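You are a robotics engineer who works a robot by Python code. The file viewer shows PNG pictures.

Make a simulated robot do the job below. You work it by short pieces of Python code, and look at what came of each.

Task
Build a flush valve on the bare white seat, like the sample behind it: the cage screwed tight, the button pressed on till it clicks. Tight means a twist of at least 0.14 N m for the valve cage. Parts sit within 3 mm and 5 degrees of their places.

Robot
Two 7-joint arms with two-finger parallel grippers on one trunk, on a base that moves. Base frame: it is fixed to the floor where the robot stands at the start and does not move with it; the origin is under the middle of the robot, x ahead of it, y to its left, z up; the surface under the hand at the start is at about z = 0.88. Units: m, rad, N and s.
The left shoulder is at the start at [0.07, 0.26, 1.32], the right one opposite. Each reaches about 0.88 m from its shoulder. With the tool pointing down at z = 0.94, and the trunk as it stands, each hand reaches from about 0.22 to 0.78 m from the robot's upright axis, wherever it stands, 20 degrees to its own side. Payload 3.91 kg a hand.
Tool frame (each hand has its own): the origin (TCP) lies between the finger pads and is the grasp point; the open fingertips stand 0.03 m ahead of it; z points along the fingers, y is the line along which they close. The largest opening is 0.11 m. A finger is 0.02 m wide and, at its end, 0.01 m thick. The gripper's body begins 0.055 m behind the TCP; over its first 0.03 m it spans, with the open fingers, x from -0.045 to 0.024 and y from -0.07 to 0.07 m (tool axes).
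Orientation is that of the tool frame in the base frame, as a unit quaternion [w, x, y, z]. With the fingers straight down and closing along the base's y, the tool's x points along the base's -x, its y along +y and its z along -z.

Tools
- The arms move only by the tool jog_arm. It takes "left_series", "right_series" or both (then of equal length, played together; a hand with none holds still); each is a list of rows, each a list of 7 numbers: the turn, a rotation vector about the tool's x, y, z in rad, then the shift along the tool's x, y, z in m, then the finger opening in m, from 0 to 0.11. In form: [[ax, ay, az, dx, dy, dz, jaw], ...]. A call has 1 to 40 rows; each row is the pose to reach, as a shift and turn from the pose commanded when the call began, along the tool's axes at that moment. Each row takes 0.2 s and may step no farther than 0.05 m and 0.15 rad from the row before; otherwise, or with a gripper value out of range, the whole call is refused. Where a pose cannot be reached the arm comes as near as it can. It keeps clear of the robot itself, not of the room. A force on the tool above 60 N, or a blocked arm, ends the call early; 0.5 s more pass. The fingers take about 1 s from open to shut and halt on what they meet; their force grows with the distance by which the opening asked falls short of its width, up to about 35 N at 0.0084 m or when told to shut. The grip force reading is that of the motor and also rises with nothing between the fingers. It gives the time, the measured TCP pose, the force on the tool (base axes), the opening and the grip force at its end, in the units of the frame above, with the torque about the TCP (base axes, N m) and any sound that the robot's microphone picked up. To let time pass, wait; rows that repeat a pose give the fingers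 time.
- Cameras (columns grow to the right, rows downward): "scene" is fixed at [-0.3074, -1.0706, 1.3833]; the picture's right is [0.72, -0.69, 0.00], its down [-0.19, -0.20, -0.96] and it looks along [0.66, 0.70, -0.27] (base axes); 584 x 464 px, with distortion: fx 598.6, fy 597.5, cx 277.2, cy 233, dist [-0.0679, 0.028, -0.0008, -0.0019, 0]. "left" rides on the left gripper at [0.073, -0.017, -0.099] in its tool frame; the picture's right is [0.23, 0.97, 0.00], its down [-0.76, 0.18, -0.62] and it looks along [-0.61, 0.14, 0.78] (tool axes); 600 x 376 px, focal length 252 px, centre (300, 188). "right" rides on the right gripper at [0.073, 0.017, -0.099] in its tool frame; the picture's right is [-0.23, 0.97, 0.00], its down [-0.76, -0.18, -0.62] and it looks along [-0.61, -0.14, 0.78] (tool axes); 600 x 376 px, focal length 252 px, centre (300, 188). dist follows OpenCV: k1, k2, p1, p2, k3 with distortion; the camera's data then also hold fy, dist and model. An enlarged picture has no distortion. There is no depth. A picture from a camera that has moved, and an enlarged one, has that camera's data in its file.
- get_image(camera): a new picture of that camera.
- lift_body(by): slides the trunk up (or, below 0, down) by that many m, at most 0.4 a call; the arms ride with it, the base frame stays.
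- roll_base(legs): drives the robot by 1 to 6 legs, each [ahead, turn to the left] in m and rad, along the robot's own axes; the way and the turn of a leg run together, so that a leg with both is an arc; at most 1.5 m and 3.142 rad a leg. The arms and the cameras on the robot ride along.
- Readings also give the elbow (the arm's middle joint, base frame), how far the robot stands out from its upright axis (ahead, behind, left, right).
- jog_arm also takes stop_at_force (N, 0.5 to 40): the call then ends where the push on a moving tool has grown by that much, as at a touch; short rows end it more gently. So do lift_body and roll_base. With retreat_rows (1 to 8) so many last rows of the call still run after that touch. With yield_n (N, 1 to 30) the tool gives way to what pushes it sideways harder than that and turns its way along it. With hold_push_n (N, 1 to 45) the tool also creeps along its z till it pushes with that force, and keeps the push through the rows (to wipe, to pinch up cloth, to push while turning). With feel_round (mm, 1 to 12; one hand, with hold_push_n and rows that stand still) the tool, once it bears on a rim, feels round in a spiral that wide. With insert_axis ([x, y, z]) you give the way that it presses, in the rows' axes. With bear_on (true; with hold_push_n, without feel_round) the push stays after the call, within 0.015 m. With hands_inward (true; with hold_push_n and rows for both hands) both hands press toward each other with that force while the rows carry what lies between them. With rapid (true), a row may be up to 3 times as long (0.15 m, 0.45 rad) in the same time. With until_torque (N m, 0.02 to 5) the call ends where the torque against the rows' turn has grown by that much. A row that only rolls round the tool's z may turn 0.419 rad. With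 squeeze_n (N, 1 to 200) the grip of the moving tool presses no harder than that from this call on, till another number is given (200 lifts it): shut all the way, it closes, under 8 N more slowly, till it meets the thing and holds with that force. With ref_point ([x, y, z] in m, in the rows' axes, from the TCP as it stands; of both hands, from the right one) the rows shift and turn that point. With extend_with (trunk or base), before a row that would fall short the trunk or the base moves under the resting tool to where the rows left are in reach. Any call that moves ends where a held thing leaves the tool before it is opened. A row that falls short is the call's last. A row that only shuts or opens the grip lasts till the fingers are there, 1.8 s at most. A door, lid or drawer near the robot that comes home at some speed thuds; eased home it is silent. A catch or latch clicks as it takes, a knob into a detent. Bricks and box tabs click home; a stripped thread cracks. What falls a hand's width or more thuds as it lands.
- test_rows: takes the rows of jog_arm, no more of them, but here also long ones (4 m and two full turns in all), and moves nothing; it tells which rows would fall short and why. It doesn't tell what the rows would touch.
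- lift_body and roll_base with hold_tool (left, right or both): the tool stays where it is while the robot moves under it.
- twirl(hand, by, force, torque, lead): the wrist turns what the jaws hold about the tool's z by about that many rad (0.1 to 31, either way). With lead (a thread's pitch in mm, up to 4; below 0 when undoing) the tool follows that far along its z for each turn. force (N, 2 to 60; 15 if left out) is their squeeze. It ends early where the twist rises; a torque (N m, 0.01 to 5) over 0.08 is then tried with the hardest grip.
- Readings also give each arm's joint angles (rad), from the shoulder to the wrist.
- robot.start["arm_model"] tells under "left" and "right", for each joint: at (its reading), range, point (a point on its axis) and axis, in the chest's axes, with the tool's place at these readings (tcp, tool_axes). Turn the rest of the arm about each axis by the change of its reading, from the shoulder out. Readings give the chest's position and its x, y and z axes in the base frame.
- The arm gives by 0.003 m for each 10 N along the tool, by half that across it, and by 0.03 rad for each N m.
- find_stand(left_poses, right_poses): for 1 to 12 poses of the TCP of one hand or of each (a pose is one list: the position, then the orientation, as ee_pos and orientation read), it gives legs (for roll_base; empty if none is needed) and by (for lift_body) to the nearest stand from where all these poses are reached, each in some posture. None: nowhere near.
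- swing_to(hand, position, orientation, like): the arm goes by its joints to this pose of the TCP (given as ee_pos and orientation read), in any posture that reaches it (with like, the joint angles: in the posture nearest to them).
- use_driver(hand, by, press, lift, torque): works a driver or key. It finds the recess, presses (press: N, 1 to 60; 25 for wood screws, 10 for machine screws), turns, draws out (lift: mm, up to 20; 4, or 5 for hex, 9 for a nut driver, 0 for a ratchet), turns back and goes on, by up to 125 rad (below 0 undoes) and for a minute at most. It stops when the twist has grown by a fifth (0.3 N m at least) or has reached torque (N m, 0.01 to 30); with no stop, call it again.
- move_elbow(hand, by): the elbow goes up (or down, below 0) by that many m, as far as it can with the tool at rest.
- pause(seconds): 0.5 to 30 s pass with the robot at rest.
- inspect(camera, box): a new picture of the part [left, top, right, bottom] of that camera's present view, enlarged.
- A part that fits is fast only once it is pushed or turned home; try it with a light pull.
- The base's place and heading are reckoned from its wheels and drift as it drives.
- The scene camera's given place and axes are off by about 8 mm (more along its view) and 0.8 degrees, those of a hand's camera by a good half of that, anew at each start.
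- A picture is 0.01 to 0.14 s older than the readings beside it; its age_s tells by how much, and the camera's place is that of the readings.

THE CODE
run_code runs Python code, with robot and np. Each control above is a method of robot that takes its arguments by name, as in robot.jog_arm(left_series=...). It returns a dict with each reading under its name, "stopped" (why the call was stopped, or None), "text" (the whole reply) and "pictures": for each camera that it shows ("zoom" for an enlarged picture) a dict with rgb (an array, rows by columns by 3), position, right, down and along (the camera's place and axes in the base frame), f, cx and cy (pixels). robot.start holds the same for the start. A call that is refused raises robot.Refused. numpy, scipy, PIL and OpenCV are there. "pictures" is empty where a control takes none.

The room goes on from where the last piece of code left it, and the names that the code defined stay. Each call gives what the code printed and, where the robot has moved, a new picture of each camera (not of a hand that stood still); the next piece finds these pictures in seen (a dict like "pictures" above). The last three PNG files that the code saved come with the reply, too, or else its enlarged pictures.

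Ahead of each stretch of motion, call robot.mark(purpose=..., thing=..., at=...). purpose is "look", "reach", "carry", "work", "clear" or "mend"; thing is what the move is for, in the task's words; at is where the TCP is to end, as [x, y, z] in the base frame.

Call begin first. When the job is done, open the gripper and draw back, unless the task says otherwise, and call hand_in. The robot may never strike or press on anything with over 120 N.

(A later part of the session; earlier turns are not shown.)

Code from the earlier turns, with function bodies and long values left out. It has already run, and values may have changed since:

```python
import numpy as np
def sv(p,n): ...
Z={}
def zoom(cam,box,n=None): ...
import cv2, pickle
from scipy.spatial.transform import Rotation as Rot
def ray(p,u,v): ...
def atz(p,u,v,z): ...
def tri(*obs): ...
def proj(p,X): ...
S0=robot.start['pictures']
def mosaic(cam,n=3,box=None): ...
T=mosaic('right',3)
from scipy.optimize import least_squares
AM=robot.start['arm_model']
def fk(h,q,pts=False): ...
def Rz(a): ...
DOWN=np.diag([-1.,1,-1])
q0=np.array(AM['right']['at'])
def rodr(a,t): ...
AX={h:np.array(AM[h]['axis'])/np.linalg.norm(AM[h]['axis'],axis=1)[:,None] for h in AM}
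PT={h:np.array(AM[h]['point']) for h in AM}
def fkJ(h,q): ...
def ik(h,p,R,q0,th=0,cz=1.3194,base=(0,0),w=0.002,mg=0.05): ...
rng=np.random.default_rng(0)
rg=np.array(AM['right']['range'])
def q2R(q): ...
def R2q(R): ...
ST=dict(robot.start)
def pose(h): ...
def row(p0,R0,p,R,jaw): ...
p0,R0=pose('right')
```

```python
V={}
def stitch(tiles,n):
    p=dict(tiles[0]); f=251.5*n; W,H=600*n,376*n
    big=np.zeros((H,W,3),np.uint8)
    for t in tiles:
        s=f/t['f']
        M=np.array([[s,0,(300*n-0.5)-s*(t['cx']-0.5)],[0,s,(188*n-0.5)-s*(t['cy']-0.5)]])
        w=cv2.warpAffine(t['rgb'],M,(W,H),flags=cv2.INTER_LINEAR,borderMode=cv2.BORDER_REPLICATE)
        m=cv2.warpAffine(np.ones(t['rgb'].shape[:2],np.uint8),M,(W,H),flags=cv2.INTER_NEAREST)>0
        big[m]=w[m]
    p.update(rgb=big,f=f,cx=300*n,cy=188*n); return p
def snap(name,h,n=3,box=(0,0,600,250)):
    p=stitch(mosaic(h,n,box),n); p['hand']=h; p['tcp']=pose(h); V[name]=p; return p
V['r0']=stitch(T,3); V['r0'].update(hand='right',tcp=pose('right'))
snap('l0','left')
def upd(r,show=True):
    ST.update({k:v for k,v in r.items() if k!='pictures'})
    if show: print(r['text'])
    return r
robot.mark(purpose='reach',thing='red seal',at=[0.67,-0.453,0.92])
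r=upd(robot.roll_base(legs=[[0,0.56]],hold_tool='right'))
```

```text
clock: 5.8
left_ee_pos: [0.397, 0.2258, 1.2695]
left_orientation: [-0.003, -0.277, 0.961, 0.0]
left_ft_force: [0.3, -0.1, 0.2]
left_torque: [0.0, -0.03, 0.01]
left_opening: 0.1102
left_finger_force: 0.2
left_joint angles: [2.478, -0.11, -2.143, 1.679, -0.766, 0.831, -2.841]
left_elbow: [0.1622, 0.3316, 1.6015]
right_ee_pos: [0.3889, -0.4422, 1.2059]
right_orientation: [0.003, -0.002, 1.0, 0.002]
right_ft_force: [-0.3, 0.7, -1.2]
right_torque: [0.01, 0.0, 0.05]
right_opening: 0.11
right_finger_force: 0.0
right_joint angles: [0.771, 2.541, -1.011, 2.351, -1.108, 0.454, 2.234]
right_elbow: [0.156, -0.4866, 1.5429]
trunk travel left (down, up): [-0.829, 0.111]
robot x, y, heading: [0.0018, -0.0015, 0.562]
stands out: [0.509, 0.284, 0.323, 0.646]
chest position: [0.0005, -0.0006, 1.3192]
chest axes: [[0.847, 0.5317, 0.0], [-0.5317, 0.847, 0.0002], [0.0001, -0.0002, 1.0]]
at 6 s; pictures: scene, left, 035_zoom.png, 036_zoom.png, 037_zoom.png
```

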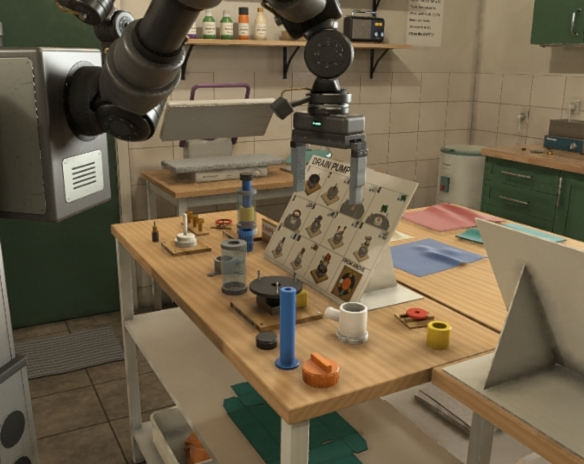

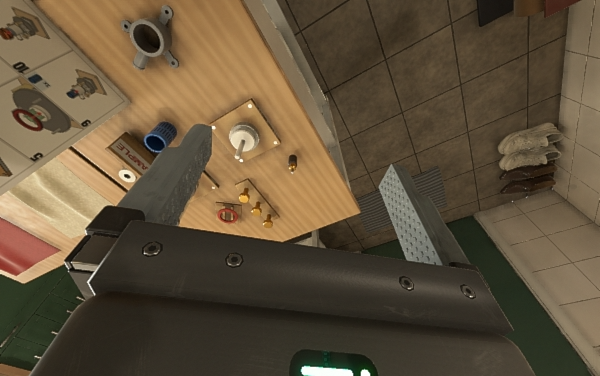

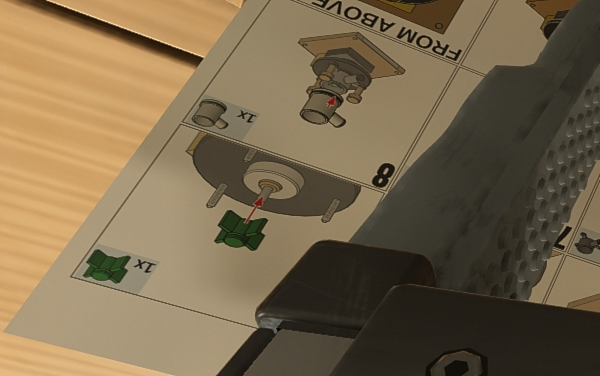

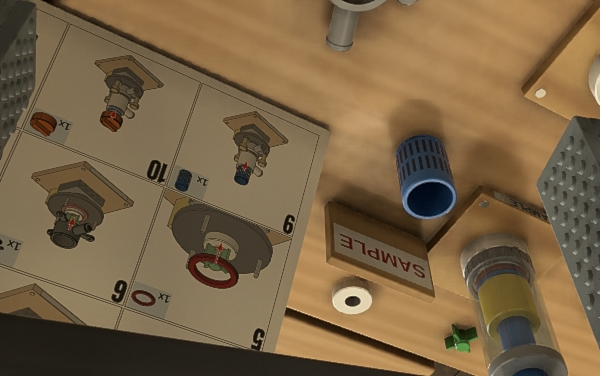

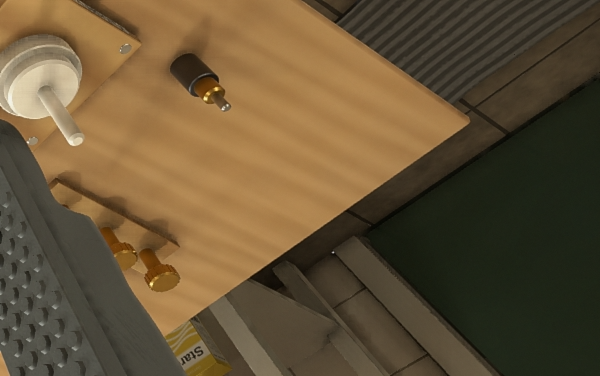

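```python
snap('r1','right'); snap('l1','left')
TH=0.562
def around(cam,X,w=100,n=None):
    p=robot.get_image(camera=cam)['pictures'][cam]; u,v=proj(p,X); h=w*376/600
    l=float(np.clip(u-w/2,0,600-w)); t=float(np.clip(v-h/2,0,376-h))
    z=zoom(cam,[l,t,l+w,t+h],n); z['hand']=cam
    if cam!='scene': z['tcp']=pose(cam)
    return z
def W(pc): return Rz(TH)@pc+np.array(ST['chest position'])
qn=np.array(ST['right_joint angles'])
print(W(fkJ('right',qn)[0]))
for p,yaw in [([0.6,-0.48,1.07],-0.3),([0.67,-0.453,0.925],-0.35),([0.606,-0.544,0.94],0),([0.52,-0.3,1.12],0),([0.56,-0.05,1.12],0.3),([0.592,0.245,0.95],0.7),([0.592,0.245,1.2],0.7),([0.348,-0.406,1.01],0),([0.368,-0.33,0.915],0),([0.5,-0.076,0.99],0.5)]:
    q,e=ik('right',p,Rz(yaw)@DOWN,np.array([1.7,1.2,-2.3,1.6,-0.9,0.3,2.5]),TH); print(p,q.round(2),round(e,4),W(fkJ('right',q)[3][3]).round(2))
qg,e=ik('right',[0.6,-0.48,1.07],Rz(-0.3)@DOWN,np.array([1.7,1.2,-2.3,1.6,-0.9,0.3,2.5]),TH)
for s in np.linspace(0,1,9):
    x,R,J,P=fkJ('right',qn+(qg-qn)*s); print(W(x).round(3),(Rz(TH)@R)[:,2].round(2),W(P[3]).round(2))
p0,R0=pose('right')
wp=[([0.6,-0.48,1.07],-0.3),([0.67,-0.453,0.925],-0.35),([0.6,-0.46,1.07],-0.3),([0.52,-0.3,1.12],0),([0.56,-0.05,1.12],0.3),([0.592,0.245,1.05],0.7),([0.592,0.245,0.95],0.7)]
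print(robot.test_rows(right_series=[row(p0,R0,p,Rz(y)@DOWN,0.07) for p,y in wp])['text'])
sv(V['r1'],'r1.png')
around('left',[0.592,0.245,0.92],110,'l1_seat')
```

```text
[ 0.3891 -0.4415  1.2059]
[0.6, -0.48, 1.07] [ 0.88  1.79 -1.05  1.55 -1.42  0.14  2.24] 0.0001 [ 0.37 -0.52  1.37]
[0.67, -0.453, 0.925] [ 1.74  1.42 -2.38  1.2  -0.97  0.24  2.33] 0.0 [ 0.46 -0.46  1.31]
[0.606, -0.544, 0.94] [ 1.63  1.67 -2.12  1.19 -1.11  0.17  1.69] 0.0 [ 0.39 -0.51  1.3 ]
[0.52, -0.3, 1.12] [ 2.45  1.34 -2.52  2.25 -1.42  0.11  2.95] 0.0826 [ 0.46 -0.45  1.38]
[0.56, -0.05, 1.12] [ 1.98  0.9  -1.93  2.07 -1.42  0.22  2.95] 0.013 [ 0.55 -0.29  1.41]
[0.592, 0.245, 0.95] [ 1.63 -0.01 -2.29  1.01 -0.96  0.41  2.56] 0.0 [0.5  0.04 1.32]
[0.592, 0.245, 1.2] [ 2.09 -0.01 -2.28  1.1  -1.16  0.77  2.52] 0.0001 [0.47 0.02 1.49]
[0.348, -0.406, 1.01] [ 0.58  2.17 -1.65  2.46 -0.54 -0.28  2.25] 0.0015 [ 0.29 -0.52  1.47]
[0.368, -0.33, 0.915] [ 1.52  1.82 -2.35  2.42 -0.95 -0.57  2.54] 0.0 [ 0.34 -0.54  1.3 ]
[0.5, -0.076, 0.99] [ 1.83  0.86 -2.25  2.27 -1.09 -0.17  2.95] 0.0 [ 0.56 -0.27  1.37]
[ 0.389 -0.441  1.206] [ 0.  0. -1.] [ 0.16 -0.49  1.54]
[ 0.422 -0.455  1.196] [ 0.03  0.   -1.  ] [ 0.18 -0.5   1.52]
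[ 0.453 -0.467  1.183] [ 0.05  0.01 -1.  ] [ 0.21 -0.51  1.5 ]
[ 0.483 -0.476  1.169] [ 0.06  0.01 -1.  ] [ 0.24 -0.52  1.48]
[ 0.511 -0.483  1.152] [ 0.06  0.01 -1.  ] [ 0.26 -0.53  1.46]
[ 0.537 -0.487  1.133] [ 0.05  0.01 -1.  ] [ 0.29 -0.53  1.44]
[ 0.56  -0.488  1.113] [ 0.04  0.   -1.  ] [ 0.32 -0.53  1.41]
[ 0.582 -0.486  1.092] [ 0.02  0.   -1.  ] [ 0.34 -0.53  1.39]
[ 0.6   -0.481  1.07 ] [ 0.  0. -1.] [ 0.37 -0.52  1.37]
right hand would fall short: row 5, 6, 7 (row 5: joint 7 at its end (1 is at the shoulder); short by 0.126 m and 0.157 rad; another posture of the arm reaches the last pose; with extend_with the robot looks for a place from which the rows are in reach)
at 6 s; pictures: scene, r1.png, l1_seat.png
```

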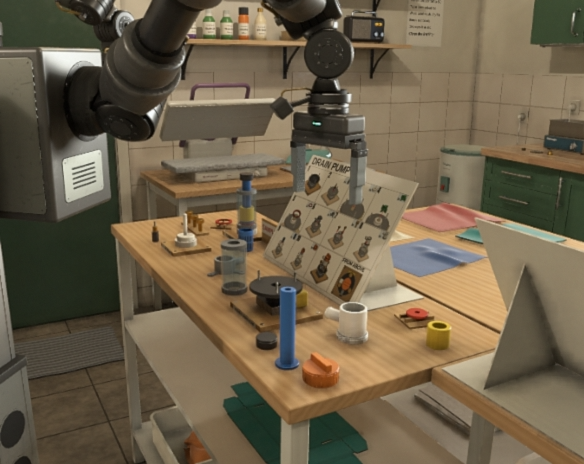

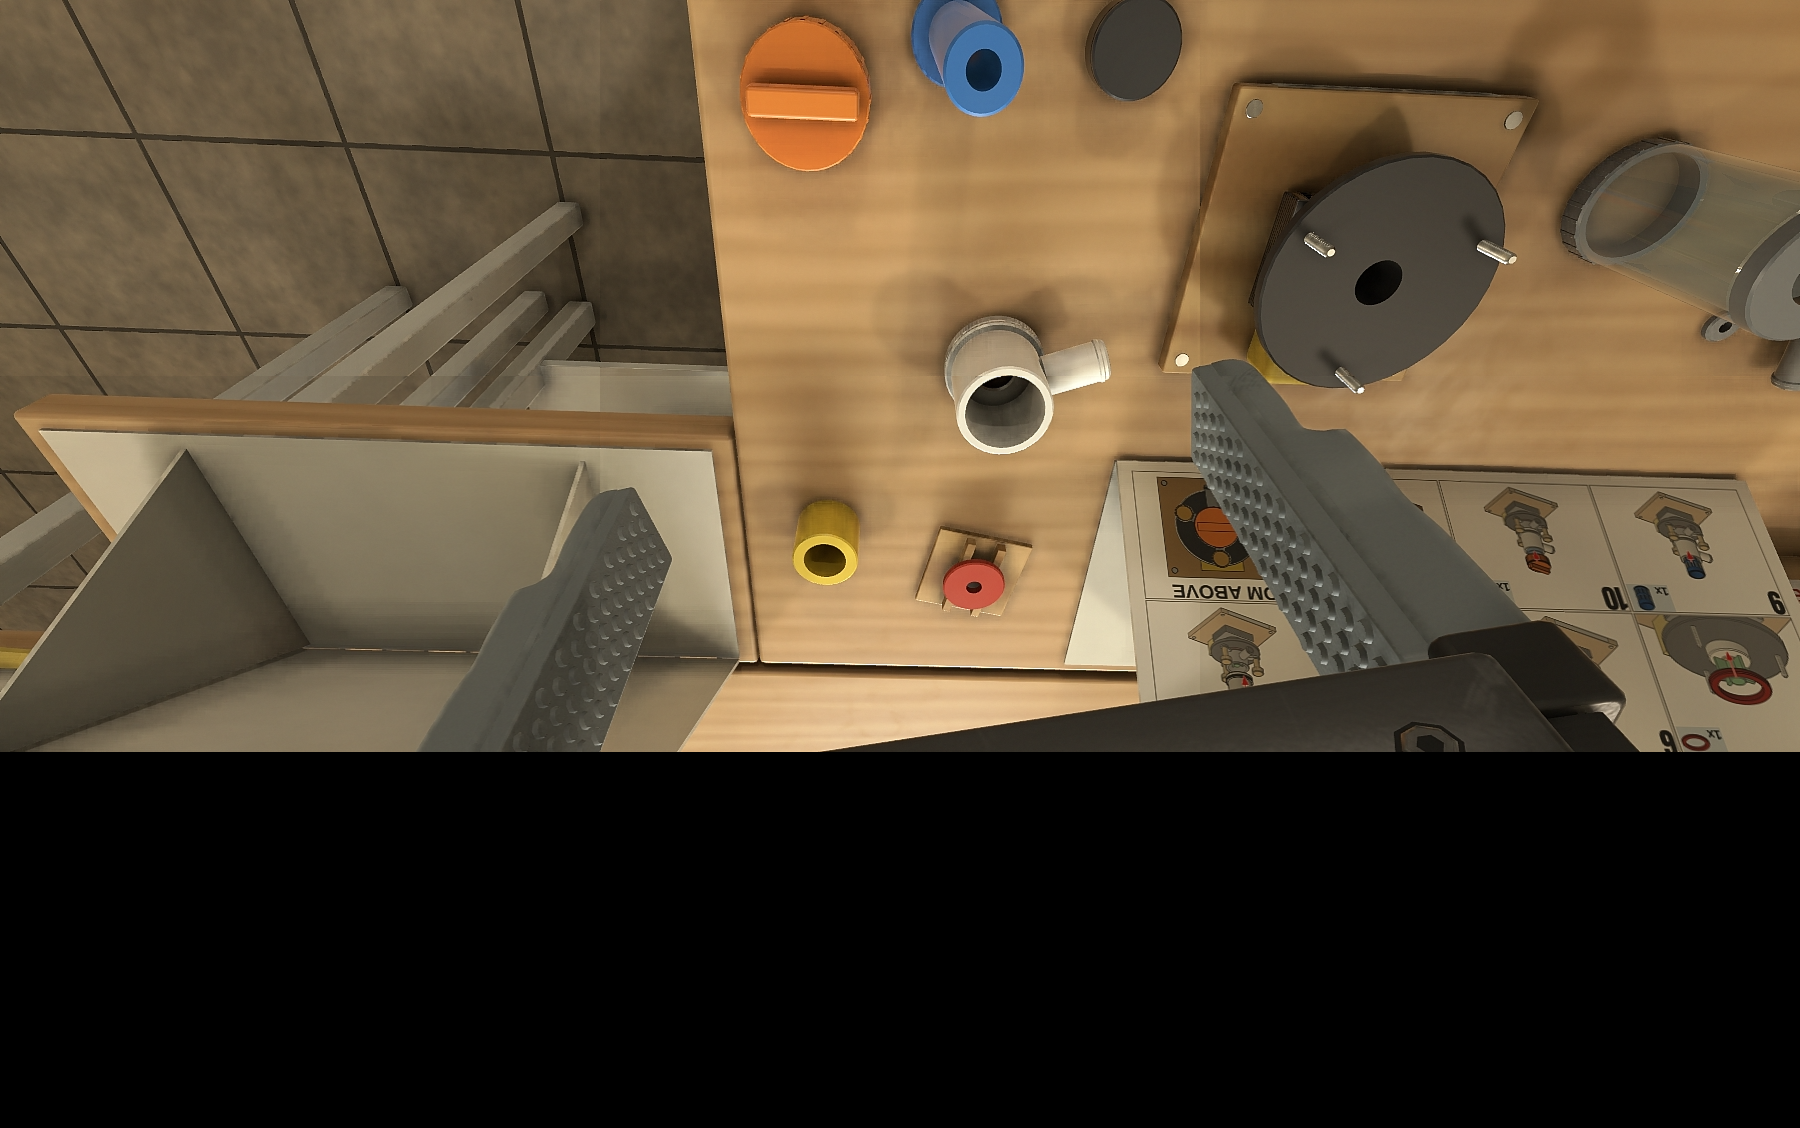

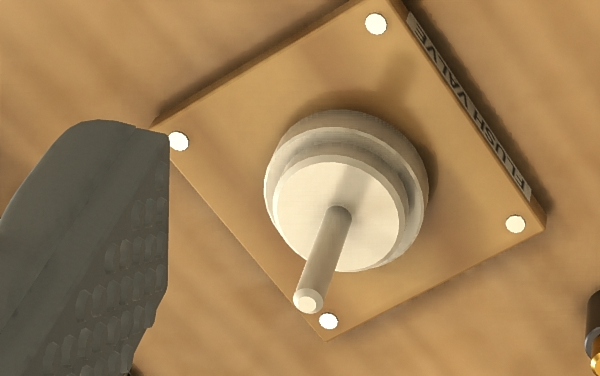

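```python
def test(h,wp,jaw=0.07):
    p0,R0=pose(h)
    return robot.test_rows(**{h+'_series':[row(p0,R0,w[0],Rz(w[1])@DOWN if np.isscalar(w[1]) else w[1],jaw) for w in wp]})['text']
wp=[([0.6,-0.48,1.07],-0.3),([0.67,-0.453,0.925],-0.35),([0.6,-0.45,1.04],-0.1),([0.56,-0.3,1.08],0.4),([0.58,-0.05,1.08],0.9),([0.592,0.245,1.05],1.2),([0.592,0.245,0.95],1.2)]
print(test('right',wp))
wp=[([0.6,-0.48,1.07],-0.3),([0.67,-0.453,0.925],-0.35),([0.6,-0.45,1.04],0.2),([0.56,-0.3,1.08],0.9),([0.58,-0.05,1.08],1.4),([0.592,0.245,1.05],1.6),([0.592,0.245,0.95],1.6)]
print(test('right',wp))
print('pin top',tri((Z['l1_seat'],308,302),(Z['l_seat'],302,280)))
print('pin foot',tri((Z['l1_seat'],339,216),(Z['l_seat'],258,213)))
print('screw1',tri((Z['l1_seat'],376,24),(Z['l_seat'],236,72)))
print('screw2',tri((Z['l1_seat'],515,224),(Z['l_seat'],370,152)))
print('screw3',tri((Z['l1_seat'],178,141),(Z['l_seat'],113,214)))
print('screw4',tri((Z['l1_seat'],328,321),(Z['l_seat'],241,281)))
```

```text
right hand would fall short: row 6, 7 (row 6: joint 1, 2 at its end (1 is at the shoulder); short by 0.207 m and 0.192 rad; another posture of the arm reaches the last pose; with extend_with the robot looks for a place from which the rows are in reach)
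right hand would fall short: row 6, 7 (row 6: joint 1, 2 at its end (1 is at the shoulder); short by 0.206 m and 0.14 rad; another posture of the arm reaches the last pose; with extend_with the robot looks for a place from which the rows are in reach)
pin top (array([0.6017, 0.2657, 0.9638]), [0.0006, 0.0006])
pin foot (array([0.5999, 0.2647, 0.9062]), [0.0011, 0.0011])
screw1 (array([0.5431, 0.2324, 0.8776]), [0.0004, 0.0004])
screw2 (array([0.5673, 0.3217, 0.8781]), [0.0002, 0.0002])
screw3 (array([0.6325, 0.2073, 0.8781]), [0.0003, 0.0003])
screw4 (array([0.657 , 0.2969, 0.878 ]), [0.0003, 0.0003])
at 6 s; pictures: scene
```

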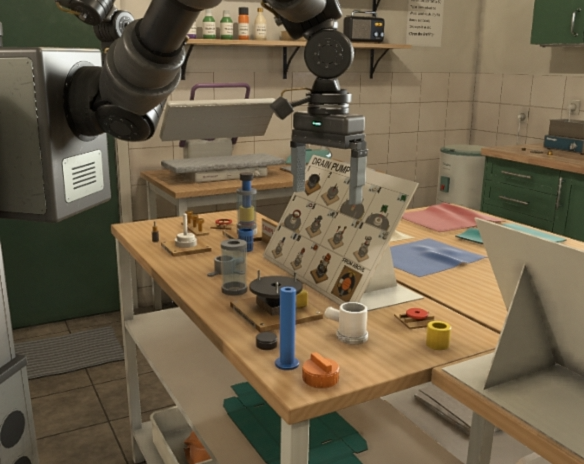

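```python
print('other sheet top',tri((S0['scene'],480,222),(V['r1'],584,463)))
print('sheet BR',atz(V['r1'],1116,460,0.88),'foot back',atz(V['r1'],1065,663,0.88),'BL',atz(V['r1'],1745,480,0.88))
print('seal',atz(V['r1'],974,587,0.896),'float',atz(V['r1'],825,560,0.917))
for p,yaw in [([0.63,-0.46,1.02],-0.3),([0.63,-0.46,1.05],-0.3)]:
  for like in [[1.7,1.2,-2.3,1.6,-0.9,0.3,2.5],[2.0,1.2,-2.5,1.6,-0.9,0.3,2.5]]:
    qg,e=ik('right',p,Rz(yaw)@DOWN,np.array(like),TH); print(p,qg.round(2),e)
qg,e=ik('right',[0.63,-0.46,1.02],Rz(-0.3)@DOWN,np.array([1.7,1.2,-2.3,1.6,-0.9,0.3,2.5]),TH)
for s in np.linspace(0,1,9):
    x,R,J,P=fkJ('right',qn+(qg-qn)*s); print(W(x).round(3),(Rz(TH)@R)[:,2].round(2),W(P[3]).round(2),W(P[4]).round(2))
q=qg
for p,yaw in [([0.67,-0.453,0.925],-0.35),([0.62,-0.44,1.02],-0.1),([0.58,-0.36,1.05],0.2),([0.56,-0.3,1.07],0.4),([0.56,-0.2,1.07],0.6),([0.58,-0.05,1.07],0.9),([0.595,0.25,1.05],1.2),([0.595,0.25,0.95],1.2)]:
    q,e=ik('right',p,Rz(yaw)@DOWN,q,TH); print(p,q.round(2),round(e,4),W(fkJ('right',q)[3][3]).round(2))
```

```text
other sheet top (array([ 0.4629, -0.6145,  1.1133]), [0.0741, 0.0741])
sheet BR [ 0.5927 -0.3445  0.88  ] foot back [ 0.7751 -0.3938  0.88  ] BL [0.7028 0.0627 0.88  ]
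seal [ 0.6651 -0.4511  0.896 ] float [ 0.602 -0.541  0.917]
[0.63, -0.46, 1.02] [ 1.33  1.65 -1.49  1.42 -1.42  0.04  2.21] 0.00020372302590592492
[0.63, -0.46, 1.02] [ 1.33  1.65 -1.49  1.42 -1.42  0.04  2.21] 0.00029192755842518433
[0.63, -0.46, 1.05] [ 0.71  1.69 -0.88  1.46 -1.42  0.11  2.24] 0.0003244855432309827
[0.63, -0.46, 1.05] [ 2.32  1.52 -2.52  1.24 -1.42  0.11  2.14] 0.04286940653103753
[ 0.389 -0.441  1.206] [ 0.  0. -1.] [ 0.16 -0.49  1.54] [ 0.37 -0.42  1.47]
[ 0.422 -0.458  1.183] [ 0.04  0.04 -1.  ] [ 0.18 -0.51  1.51] [ 0.39 -0.44  1.44]
[ 0.453 -0.472  1.158] [ 0.06  0.06 -1.  ] [ 0.2  -0.53  1.47] [ 0.42 -0.47  1.42]
[ 0.483 -0.481  1.131] [ 0.07  0.08 -0.99] [ 0.23 -0.54  1.44] [ 0.45 -0.48  1.39]
[ 0.513 -0.485  1.103] [ 0.07  0.09 -0.99] [ 0.26 -0.55  1.41] [ 0.49 -0.49  1.37]
[ 0.543 -0.485  1.077] [ 0.05  0.08 -1.  ] [ 0.3  -0.54  1.38] [ 0.52 -0.49  1.34]
[ 0.572 -0.48   1.053] [ 0.04  0.07 -1.  ] [ 0.33 -0.54  1.36] [ 0.56 -0.49  1.32]
[ 0.601 -0.472  1.033] [ 0.02  0.04 -1.  ] [ 0.37 -0.52  1.34] [ 0.59 -0.48  1.3 ]
[ 0.63  -0.461  1.02 ] [ 0.  0. -1.] [ 0.4  -0.5   1.32] [ 0.63 -0.46  1.29]
[0.67, -0.453, 0.925] [ 1.14  1.45 -1.6   1.15 -1.13  0.14  2.21] 0.0 [ 0.45 -0.46  1.29]
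[0.62, -0.44, 1.02] [ 1.25  1.66 -1.42  1.53 -1.4   0.04  2.11] 0.0 [ 0.4  -0.51  1.33]
[0.58, -0.36, 1.05] [ 0.73  1.7  -0.87  1.92 -1.42  0.05  2.19] 0.0001 [ 0.4  -0.5   1.35]
[0.56, -0.3, 1.07] [ 0.08  1.71 -0.17  2.12 -1.42  0.07  2.27] 0.0001 [ 0.42 -0.49  1.37]
[0.56, -0.2, 1.07] [-0.61  2.08  0.25  2.21 -0.99  0.1   2.42] 0.0 [ 0.49 -0.39  1.46]
[0.58, -0.05, 1.07] [-0.92  2.48  0.52  2.05 -0.82  0.19  2.42] 0.0 [ 0.54 -0.23  1.49]
[0.595, 0.25, 1.05] [-1.1   2.52  0.94  1.88 -0.8   0.18  2.2 ] 0.1819 [ 0.55 -0.2   1.45]
[0.595, 0.25, 0.95] [-1.1   2.52  0.74  1.93 -0.61  0.1   2.18] 0.2238 [ 0.56 -0.2   1.44]
at 6 s; pictures: none, as the robot has not moved
```

```python
def ikp(h,p,R,q0,th,cz,w=0.002,mg=0.05,hi2=1.5):
    pc=Rz(-th)@(np.array(p)-[0,0,cz]); Rc=Rz(-th)@R
    rg=np.array(AM[h]['range']); lo=rg[:,0]+mg; hi=rg[:,1]-mg; hi[1]=hi2
    def f(q):
        a,b,J,P=fkJ(h,q); return np.r_[a-pc,0.3*cv2.Rodrigues(b@Rc.T)[0].ravel(),w*(q-q0)]
    def jac(q):
        J=fkJ(h,q)[2].copy();J[3:]*=0.3; return np.vstack([J,w*np.eye(7)])
    s=least_squares(f,np.clip(q0,lo+1e-3,hi-1e-3),jac,bounds=(lo,hi),max_nfev=80)
    return s.x,float(np.linalg.norm(s.fun[:6]))
keys=[('pre',[0.63,-0.46,1.02],-0.3),('seal',[0.67,-0.453,0.925],-0.35),('float',[0.603,-0.541,0.935],0),('t1',[0.58,-0.4,1.02],0.2),('t2',[0.56,-0.28,1.04],0.4),('t3',[0.58,-0.05,1.07],0.9),('seat',[0.597,0.255,0.95],1.2),('seathi',[0.597,0.255,1.2],1.2),('tube',[0.348,-0.406,1.0],0),('tubeup',[0.40,-0.40,1.08],0),('tubet',[0.5,-0.25,1.12],0.4),('tubet',[0.55,-0.08,1.15],0.8),('button',[0.368,-0.33,0.915],0),('buttonup',[0.39,-0.32,1.0],0),('cage',[0.5,-0.076,0.99],0.8)]
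for cz in [1.37,1.42]:
    print(cz)
    for n,p,yaw in keys:
        best=min([ikp('right',p,Rz(yaw)@DOWN,np.array(s),TH,cz) for s in ([1.3,1.0,-1.8,1.6,-1.1,0.1,2.3],[0.3,1.2,-0.8,1.6,-1.1,0.1,2.3],[-0.7,1.3,0.0,2.2,-1.1,0.1,2.3])],key=lambda t:round(t[1],3))
        print('  ',n,best[0].round(2),round(best[1],4))
```

```text
1.37
   pre [-0.55  1.44  0.42  1.34 -1.42 -0.07  2.14] 0.0002
   seal [ 1.17  1.37 -1.87  1.08 -0.91  0.23  2.29] 0.0
   float [-0.58  1.5  -0.08  1.12 -0.93  0.22  1.74] 0.0004
   t1 [-0.93  1.4   0.76  1.73 -1.42 -0.13  1.95] 0.0002
   t2 [ 1.95  1.5  -2.23  2.06 -1.3  -0.11  2.27] 0.0004
   t3 [ 1.62  0.9  -1.78  1.97 -1.41 -0.03  2.29] 0.0
   seat [ 1.47 -0.09 -2.26  0.74 -1.    0.41  1.91] 0.0001
   seathi [ 1.9  -0.01 -2.06  0.95 -1.37  0.55  1.87] 0.0001
   tube [-1.1   0.77  0.86  2.25 -1.42 -0.49  2.08] 0.0603
   tubeup [-1.1   0.97  0.95  2.25 -1.42 -0.34  2.24] 0.1063
   tubet [ 2.42  1.4  -2.52  2.4  -1.42  0.02  2.67] 0.0203
   tubet [ 1.95  0.97 -1.93  2.19 -1.42  0.15  2.52] 0.0
   button [-0.96  1.04  0.39  2.28 -1.26 -0.63  2.39] 0.0001
   buttonup [-1.1   1.22  0.7   2.46 -1.42 -0.42  2.71] 0.0078
   cage [ 1.42  0.93 -1.84  2.18 -1.3  -0.3   2.55] 0.0
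1.42
   pre [-0.22  1.5  -0.2   1.32 -1.15  0.04  2.18] 0.0002
   seal [ 1.02  1.27 -1.87  0.96 -0.77  0.3   2.32] 0.0
   float [ 0.97  1.46 -2.02  1.07 -0.57  0.37  1.96] 0.0
   t1 [-0.53  1.3   0.37  1.63 -1.42 -0.24  1.86] 0.0001
   t2 [ 1.35  1.47 -1.78  1.98 -1.18 -0.19  2.21] 0.0
   t3 [ 1.52  0.88 -1.81  1.9  -1.31 -0.12  2.24] 0.0
   seat [ 1.38 -0.16 -2.49  0.6  -0.82  0.55  2.01] 0.0001
   seathi [ 1.81  0.01 -2.03  0.97 -1.33  0.45  1.89] 0.0001
   tube [-1.1   0.76  0.81  2.21 -1.42 -0.52  2.05] 0.0177
   tubeup [-1.1   0.98  0.87  2.22 -1.42 -0.38  2.24] 0.0653
   tubet [ 2.08  1.5  -2.28  2.36 -1.41 -0.11  2.57] 0.0005
   tubet [ 1.75  0.98 -1.84  2.16 -1.42  0.01  2.5 ] 0.0
   button [ 0.82  1.48 -2.15  2.15 -0.3  -0.62  2.36] 0.0
   buttonup [-0.9   1.12  0.46  2.35 -1.42 -0.54  2.58] 0.0001
   cage [ 1.3   0.9  -1.86  2.07 -1.19 -0.38  2.45] 0.0
at 6 s; pictures: none, as the robot has not moved
```

```python
def ikq(h,p,R,q0,th,cz,w=0.002,mg=0.05,q1=(1.1,2.3)):
    pc=Rz(-th)@(np.array(p)-[0,0,cz]); Rc=Rz(-th)@R
    rg=np.array(AM[h]['range']); lo=rg[:,0]+mg; hi=rg[:,1]-mg; lo[0],hi[0]=q1
    def f(q):
        a,b,J,P=fkJ(h,q); return np.r_[a-pc,0.3*cv2.Rodrigues(b@Rc.T)[0].ravel(),w*(q-q0)]
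    def jac(q):
        J=fkJ(h,q)[2].copy();J[3:]*=0.3; return np.vstack([J,w*np.eye(7)])
    s=least_squares(f,np.clip(q0,lo+1e-3,hi-1e-3),jac,bounds=(lo,hi),max_nfev=80)
    return s.x,float(np.linalg.norm(s.fun[:6]))
for cz in [1.39,1.42]:
    print(cz)
    for n,p,yaw in keys:
        best=ikq('right',p,Rz(yaw)@DOWN,np.array([1.4,1.3,-1.9,1.8,-1.0,0.0,2.3]),TH,cz)
        print('  ',n,best[0].round(2),round(best[1],4))
```

```text
1.39
   pre [ 1.43  1.59 -1.86  1.38 -1.15  0.08  2.23] 0.0
   seal [ 1.18  1.33 -1.99  1.05 -0.81  0.28  2.33] 0.0
   float [ 1.18  1.52 -2.11  1.14 -0.68  0.33  1.91] 0.0
   t1 [ 1.41  1.66 -1.83  1.74 -1.15 -0.05  2.  ] 0.0
   t2 [ 1.51  1.5  -1.84  2.03 -1.27 -0.15  2.24] 0.0
   t3 [ 1.64  0.89 -1.89  1.95 -1.31 -0.05  2.28] 0.0
   seat [ 1.45 -0.12 -2.4   0.72 -0.88  0.49  2.  ] 0.0001
   seathi [ 1.9  -0.   -2.12  1.01 -1.27  0.57  1.93] 0.0001
   tube [ 1.27  2.07 -2.15  2.33 -0.8  -0.42  2.18] 0.0
   tubeup [ 1.27  2.09 -1.69  2.39 -1.2  -0.17  2.39] 0.0
   tubet [ 2.3   1.45 -2.44  2.38 -1.42 -0.05  2.63] 0.0137
   tubet [ 1.87  0.98 -1.89  2.18 -1.42  0.09  2.52] 0.0
   button [ 1.1   1.56 -2.34  2.23 -0.41 -0.62  2.39] 0.0
   buttonup [ 1.26  1.74 -2.04  2.43 -0.96 -0.51  2.64] 0.0
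   cage [ 1.43  0.9  -1.94  2.14 -1.2  -0.33  2.52] 0.0
1.42
   pre [ 1.37  1.56 -1.93  1.35 -1.03  0.11  2.26] 0.0
   seal [ 1.1   1.27 -2.02  0.97 -0.71  0.33  2.38] 0.0
   float [ 1.1   1.45 -2.19  1.08 -0.52  0.38  2.  ] 0.0
   t1 [ 1.37  1.62 -1.91  1.7  -1.03 -0.06  1.99] 0.0
   t2 [ 1.45  1.47 -1.89  1.98 -1.16 -0.18  2.21] 0.0
   t3 [ 1.58  0.87 -1.91  1.91 -1.25 -0.1   2.25] 0.0
   seat [ 1.39 -0.16 -2.52  0.62 -0.79  0.56  2.04] 0.0002
   seathi [ 1.84  0.01 -2.11  1.01 -1.25  0.51  1.94] 0.0001
   tube [ 1.29  1.99 -2.29  2.26 -0.66 -0.45  2.13] 0.0
   tubeup [ 1.27  2.05 -1.82  2.34 -1.1  -0.25  2.35] 0.0
   tubet [ 2.05  1.5  -2.23  2.36 -1.42 -0.11  2.57] 0.0002
   tubet [ 1.75  0.98 -1.85  2.16 -1.41  0.01  2.5 ] 0.0
   button [ 1.1   1.46 -2.47  2.15 -0.25 -0.61  2.37] 0.0001
   buttonup [ 1.21  1.68 -2.14  2.35 -0.8  -0.56  2.56] 0.0
   cage [ 1.36  0.89 -1.96  2.07 -1.14 -0.37  2.46] 0.0
at 6 s; pictures: none, as the robot has not moved
```

```python
nrm=np.array([0.266,0.964,0]); fw=np.array([0.964,-0.266,0])
for n,X in [('nb front',atz(V['r1'],712,452,0.88)),('nb back',atz(V['r1'],738,658,0.88)),('nb top',atz(S0['scene'],480,222,1.135)),('nb front s',atz(S0['scene'],459,402,0.88)),('sheet BR',atz(V['r1'],1116,460,0.88)),('sheet back',atz(V['r1'],1065,663,0.88)),('sheet TR',atz(S0['scene'],418,182,1.135)),('seal',np.array([0.666,-0.452,0.9])),('float',np.array([0.603,-0.541,0.9]))]:
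    print(n,X,round(X@nrm,3),round(X@fw,3))
PRE=[0.62,-0.465,1.02]
qg,e=ikq('right',PRE,Rz(-0.3)@DOWN,np.array([1.55,1.5,-2.0,1.4,-1.0,0.1,2.3]),TH,1.41);print(qg,e)
for s in np.linspace(0,1,9):
    x,R,J,P=fkJ('right',qn+(qg-qn)*s); x=W(x)+[0,0,0.09]; print(x.round(3),round(x@nrm,3),(Rz(TH)@R)[:,2].round(2),(W(P[3])+[0,0,.09]).round(2),round(W(P[5])@nrm,3))
```

```text
nb front [ 0.5281 -0.5975  0.88  ] -0.436 0.668
nb back [ 0.7098 -0.6479  0.88  ] -0.436 0.857
nb top [ 0.5834 -0.6179  1.135 ] -0.44 0.727
nb front s [ 0.4565 -0.6779  0.88  ] -0.532 0.62
sheet BR [ 0.5927 -0.3445  0.88  ] -0.174 0.663
sheet back [ 0.7751 -0.3938  0.88  ] -0.173 0.852
sheet TR [ 0.8031 -0.3516  1.135 ] -0.125 0.868
seal [ 0.666 -0.452  0.9  ] -0.259 0.762
float [ 0.603 -0.541  0.9  ] -0.361 0.725
[ 1.5176  1.5999 -2.027   1.3899 -1.0689  0.0896  2.2453] 1.6872477393607375e-06
[ 0.389 -0.441  1.296] -0.322 [ 0.  0. -1.] [ 0.16 -0.49  1.63] -0.323
[ 0.417 -0.455  1.259] -0.328 [ 0.03  0.09 -1.  ] [ 0.18 -0.52  1.59] -0.346
[ 0.444 -0.465  1.218] -0.33 [ 0.05  0.15 -0.99] [ 0.2  -0.54  1.55] -0.36
[ 0.471 -0.47   1.174] -0.328 [ 0.05  0.19 -0.98] [ 0.23 -0.55  1.51] -0.365
[ 0.497 -0.471  1.131] -0.322 [ 0.03  0.2  -0.98] [ 0.26 -0.55  1.47] -0.361
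[ 0.524 -0.469  1.092] -0.313 [ 0.02  0.19 -0.98] [ 0.3  -0.55  1.44] -0.349
[ 0.553 -0.467  1.058] -0.303 [ 0.    0.15 -0.99] [ 0.34 -0.54  1.42] -0.331
[ 0.584 -0.465  1.033] -0.293 [-0.01  0.09 -1.  ] [ 0.38 -0.52  1.4 ] -0.309
[ 0.621 -0.466  1.019] -0.284 [ 0. -0. -1.] [ 0.41 -0.5   1.39] -0.284
at 6 s; pictures: none, as the robot has not moved
```

```python
zoom('scene',[220,0,440,220],'s_hand')
robot.mark(purpose='reach',thing='red seal',at=[0.666,-0.452,0.92])
upd(robot.lift_body(by=0.09),False)
r=upd(robot.swing_to(hand='right',position=PRE,orientation=R2q(Rz(-0.3)@DOWN),like=[float(x) for x in qg]))
```

```text
clock: 9.9
left_ee_pos: [0.3972, 0.2255, 1.3588]
left_orientation: [-0.002, -0.277, 0.961, 0.0]
left_ft_force: [0.5, -0.8, -0.6]
left_torque: [0.02, 0.0, 0.03]
left_opening: 0.1102
left_finger_force: 0.1
left_joint angles: [2.478, -0.11, -2.142, 1.677, -0.77, 0.831, -2.843]
left_elbow: [0.1655, 0.3286, 1.6933]
right_ee_pos: [0.6201, -0.4645, 1.0206]
right_orientation: [0.0, 0.15, 0.989, 0.0]
right_ft_force: [-0.1, 1.1, 1.0]
right_torque: [0.02, -0.01, -0.02]
right_opening: 0.11
right_finger_force: 0.0
right_joint angles: [1.424, 1.602, -1.93, 1.398, -1.07, 0.086, 2.25]
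right_elbow: [0.4099, -0.4974, 1.3947]
trunk travel left (down, up): [-0.919, 0.021]
robot x, y, heading: [0.0018, -0.0015, 0.562]
stands out: [0.509, 0.284, 0.323, 0.778]
chest position: [0.0001, 0.0006, 1.4088]
chest axes: [[0.847, 0.5317, 0.0], [-0.5317, 0.847, 0.0003], [0.0001, -0.0003, 1.0]]
at 10 s; pictures: scene, right, left, s_hand.png
```

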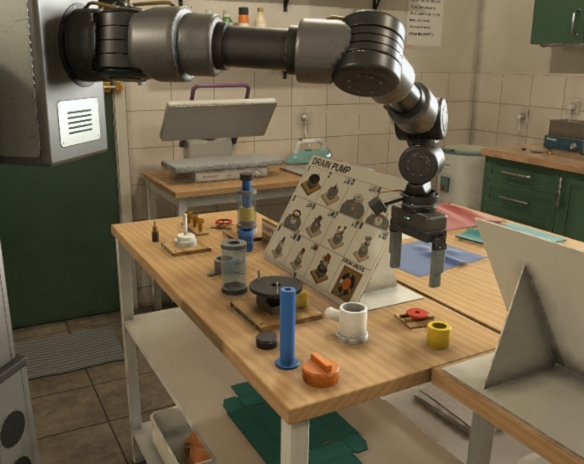

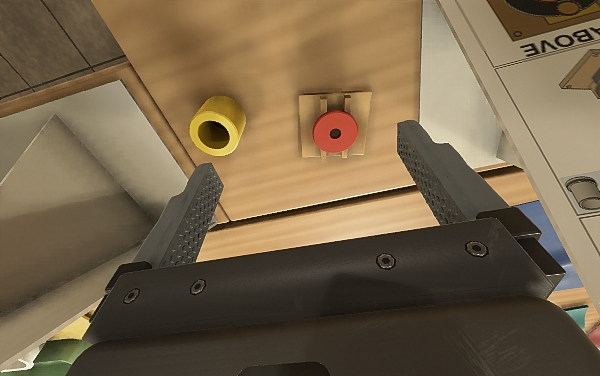

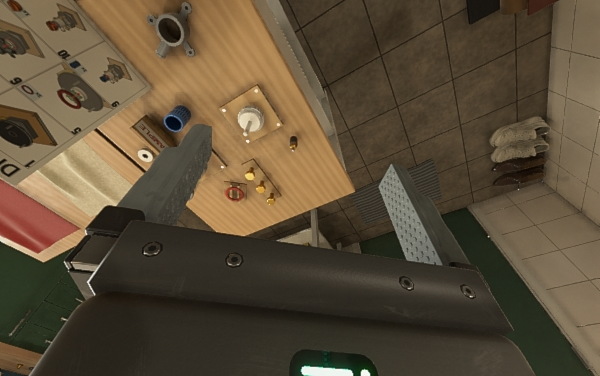

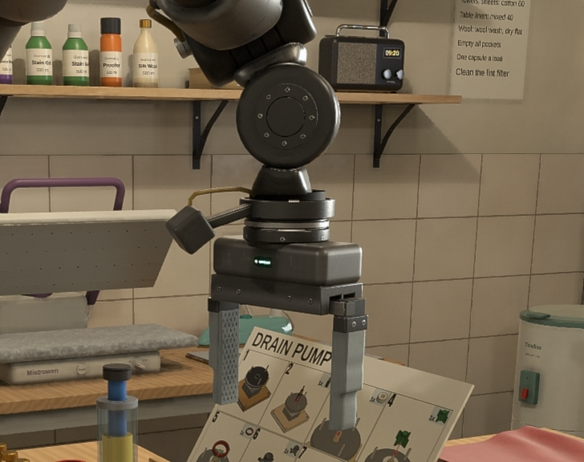

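```python
snap('r2','right',3,(0,0,600,376)); snap('l2','left')
around('right',[0.666,-0.452,0.896],130,'r2_seal'); around('right',[0.603,-0.541,0.905],120,'r2_float')
sv(V['r2'],'r2.png')
wp=[([0.666,-0.452,0.925],-0.35),([0.6,-0.43,1.02],0.0),([0.56,-0.28,1.05],0.4),([0.58,-0.05,1.08],0.9),([0.597,0.25,1.05],1.2),([0.597,0.255,0.95],1.2)]
print(test('right',wp))
```

```text
every row is in reach
at 10 s; pictures: scene, r2_seal.png, r2_float.png, r2.png
```

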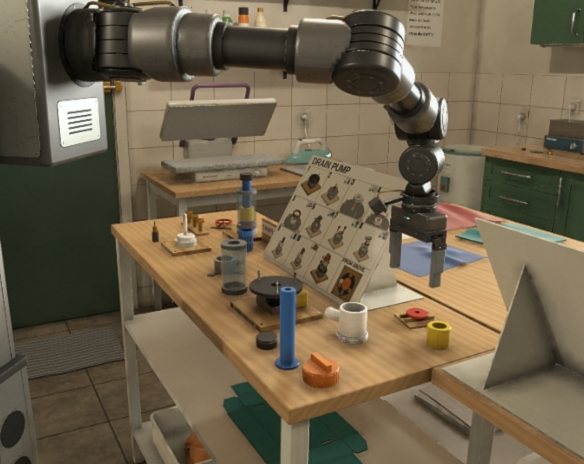

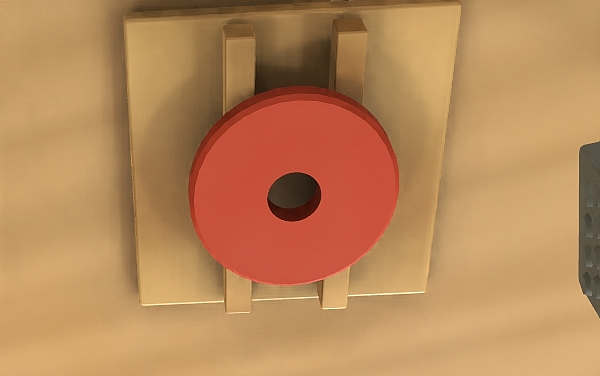

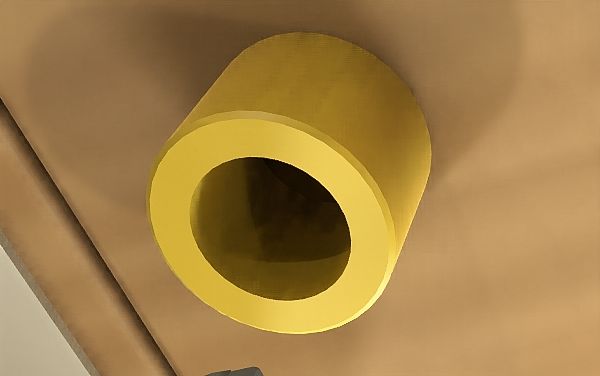

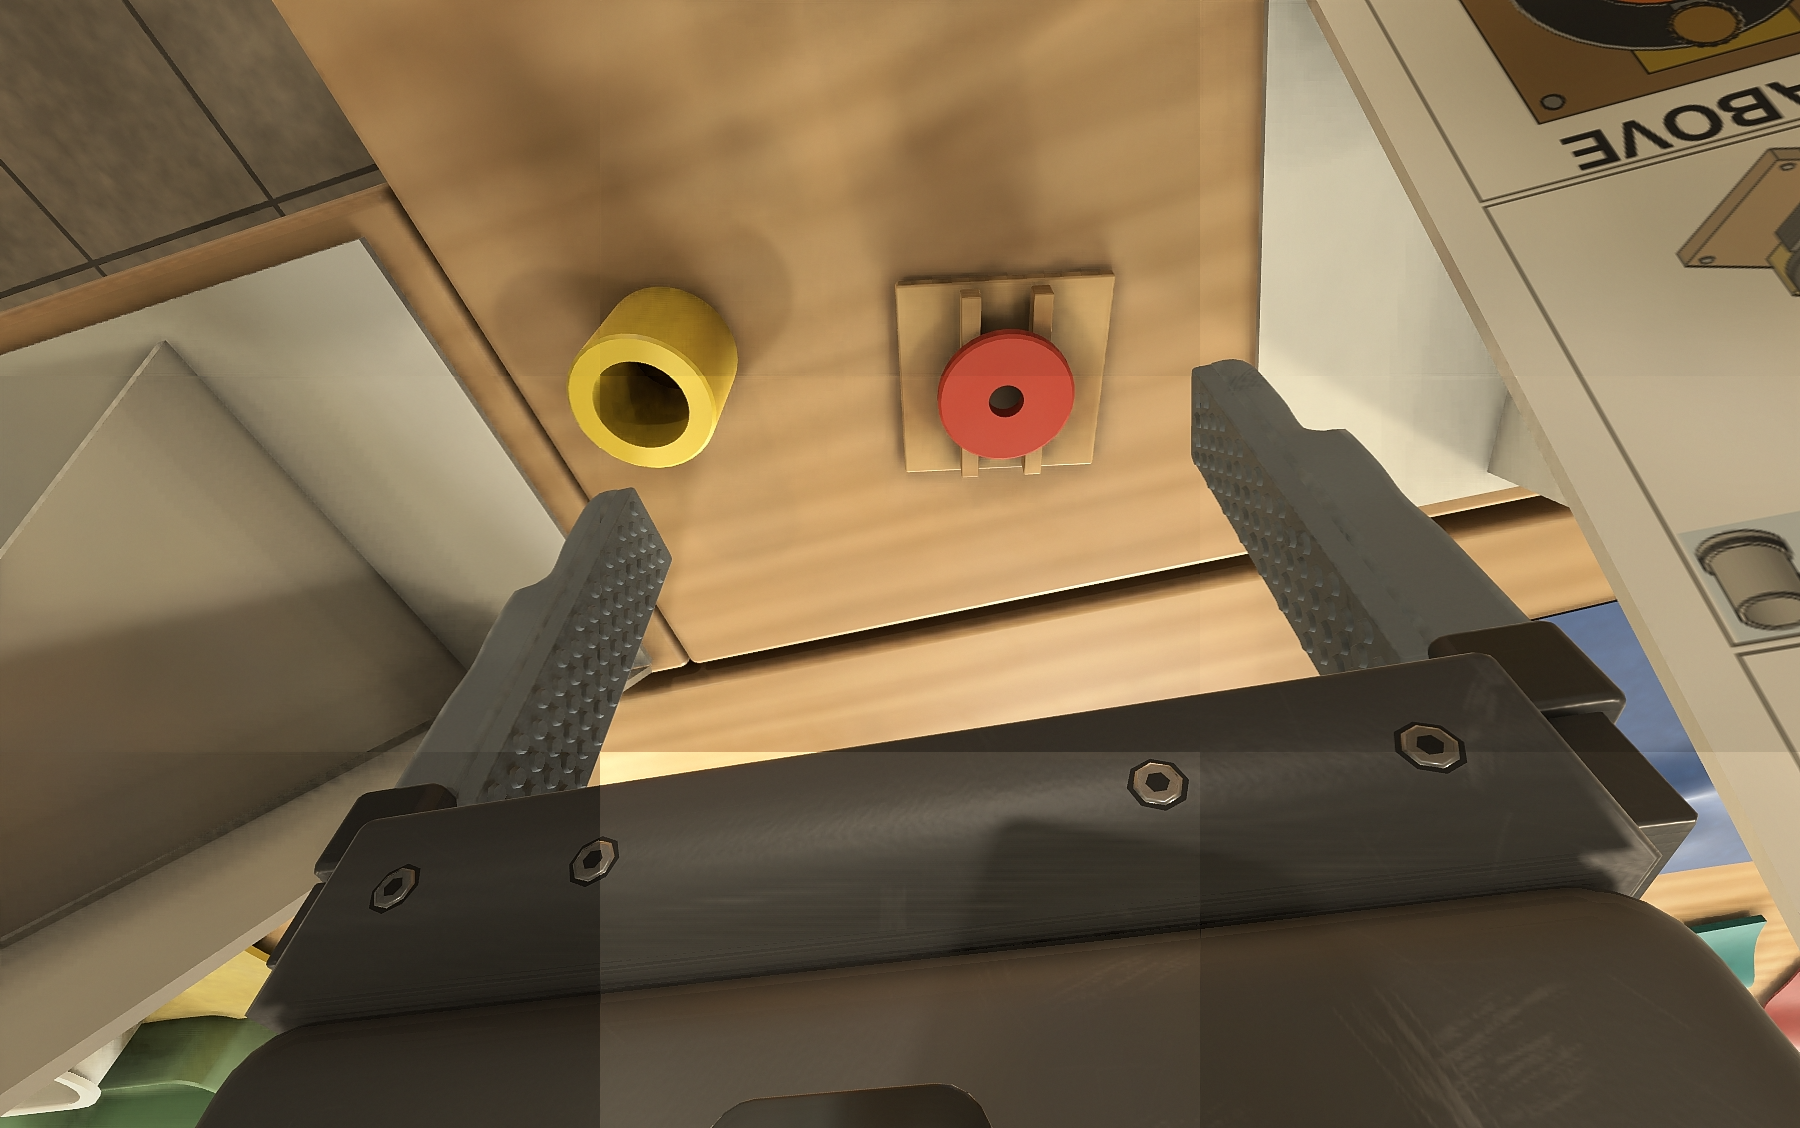

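```python
def camR(p):
    M=np.array([p['right'],p['down'],p['along']],float).T; u,s,vt=np.linalg.svd(M); return u@vt
for k,p in V.items():
    t,R=p['tcp']; print(k,R.T@(p['position']-t),(R.T@camR(p)).T.ravel())
print('seal',tri((V['r1'],974,587),(V['r2'],1006.5,401)))
print('float',tri((V['r1'],825,560),(V['r2'],641,405)))
p=V['r2']; t,R=p['tcp']
for x in (0.01,-0.01):
    for y in (-0.055,0.055): print(x,y,proj(p,t+R@np.array([x,y,0.03])))
def crop(p,box,s,n=None):
    l,t,r,b=box; im=cv2.resize(p['rgb'][t:b,l:r],None,fx=s,fy=s,interpolation=cv2.INTER_CUBIC)
    q=dict(p); q.update(rgb=im,f=p['f']*s,cx=(p['cx']-l)*s,cy=(p['cy']-t)*s)
    if n: sv(q,n+'.png'); Z[n]=q
    return q
def hz(cam,box,n):
    z=zoom(cam,box,n); z['hand']=cam; z['tcp']=pose(cam); return z
hz('right',[160,150,260,212.7],'rf1'); hz('right',[370,110,470,172.7],'rf2')
crop(V['r1'],[690,430,1090,690],3,'r1c')
```

```text
r0 [ 0.0747  0.0165 -0.0984] [-0.2301  0.9732 -0.0012 -0.7614 -0.1807 -0.6226 -0.6061 -0.1424  0.7825]
l0 [ 0.0738 -0.0176 -0.0986] [ 0.2281  0.9736 -0.0001 -0.7604  0.1781 -0.6245 -0.608   0.1425  0.781 ]
r1 [ 0.0744  0.0164 -0.0983] [-0.2269  0.9739  0.0008 -0.7631 -0.1773 -0.6215 -0.6052 -0.1416  0.7834]
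l1 [ 0.0724 -0.018  -0.0987] [ 0.2269  0.9739 -0.0001 -0.7611  0.1773 -0.6239 -0.6076  0.1417  0.7815]
r2 [ 0.0743  0.0157 -0.0981] [-0.2255  0.9743 -0.0002 -0.7602 -0.1761 -0.6253 -0.6093 -0.1408  0.7804]
l2 [ 0.0719 -0.0181 -0.1   ] [ 0.2269  0.9739 -0.0001 -0.7622  0.1776 -0.6225 -0.6062  0.1413  0.7826]
seal (array([ 0.6683, -0.4527,  0.8929]), [0.0015, 0.0015])
float (array([ 0.6024, -0.542 ,  0.9182]), [0.0016, 0.0016])
0.01 -0.055 [624.7456 468.8883]
0.01 0.055 [1198.0683  348.4638]
-0.01 -0.055 [666.6378 547.206 ]
-0.01 0.055 [1196.4919  445.1657]
at 10 s; pictures: rf1.png, rf2.png, r1c.png
```

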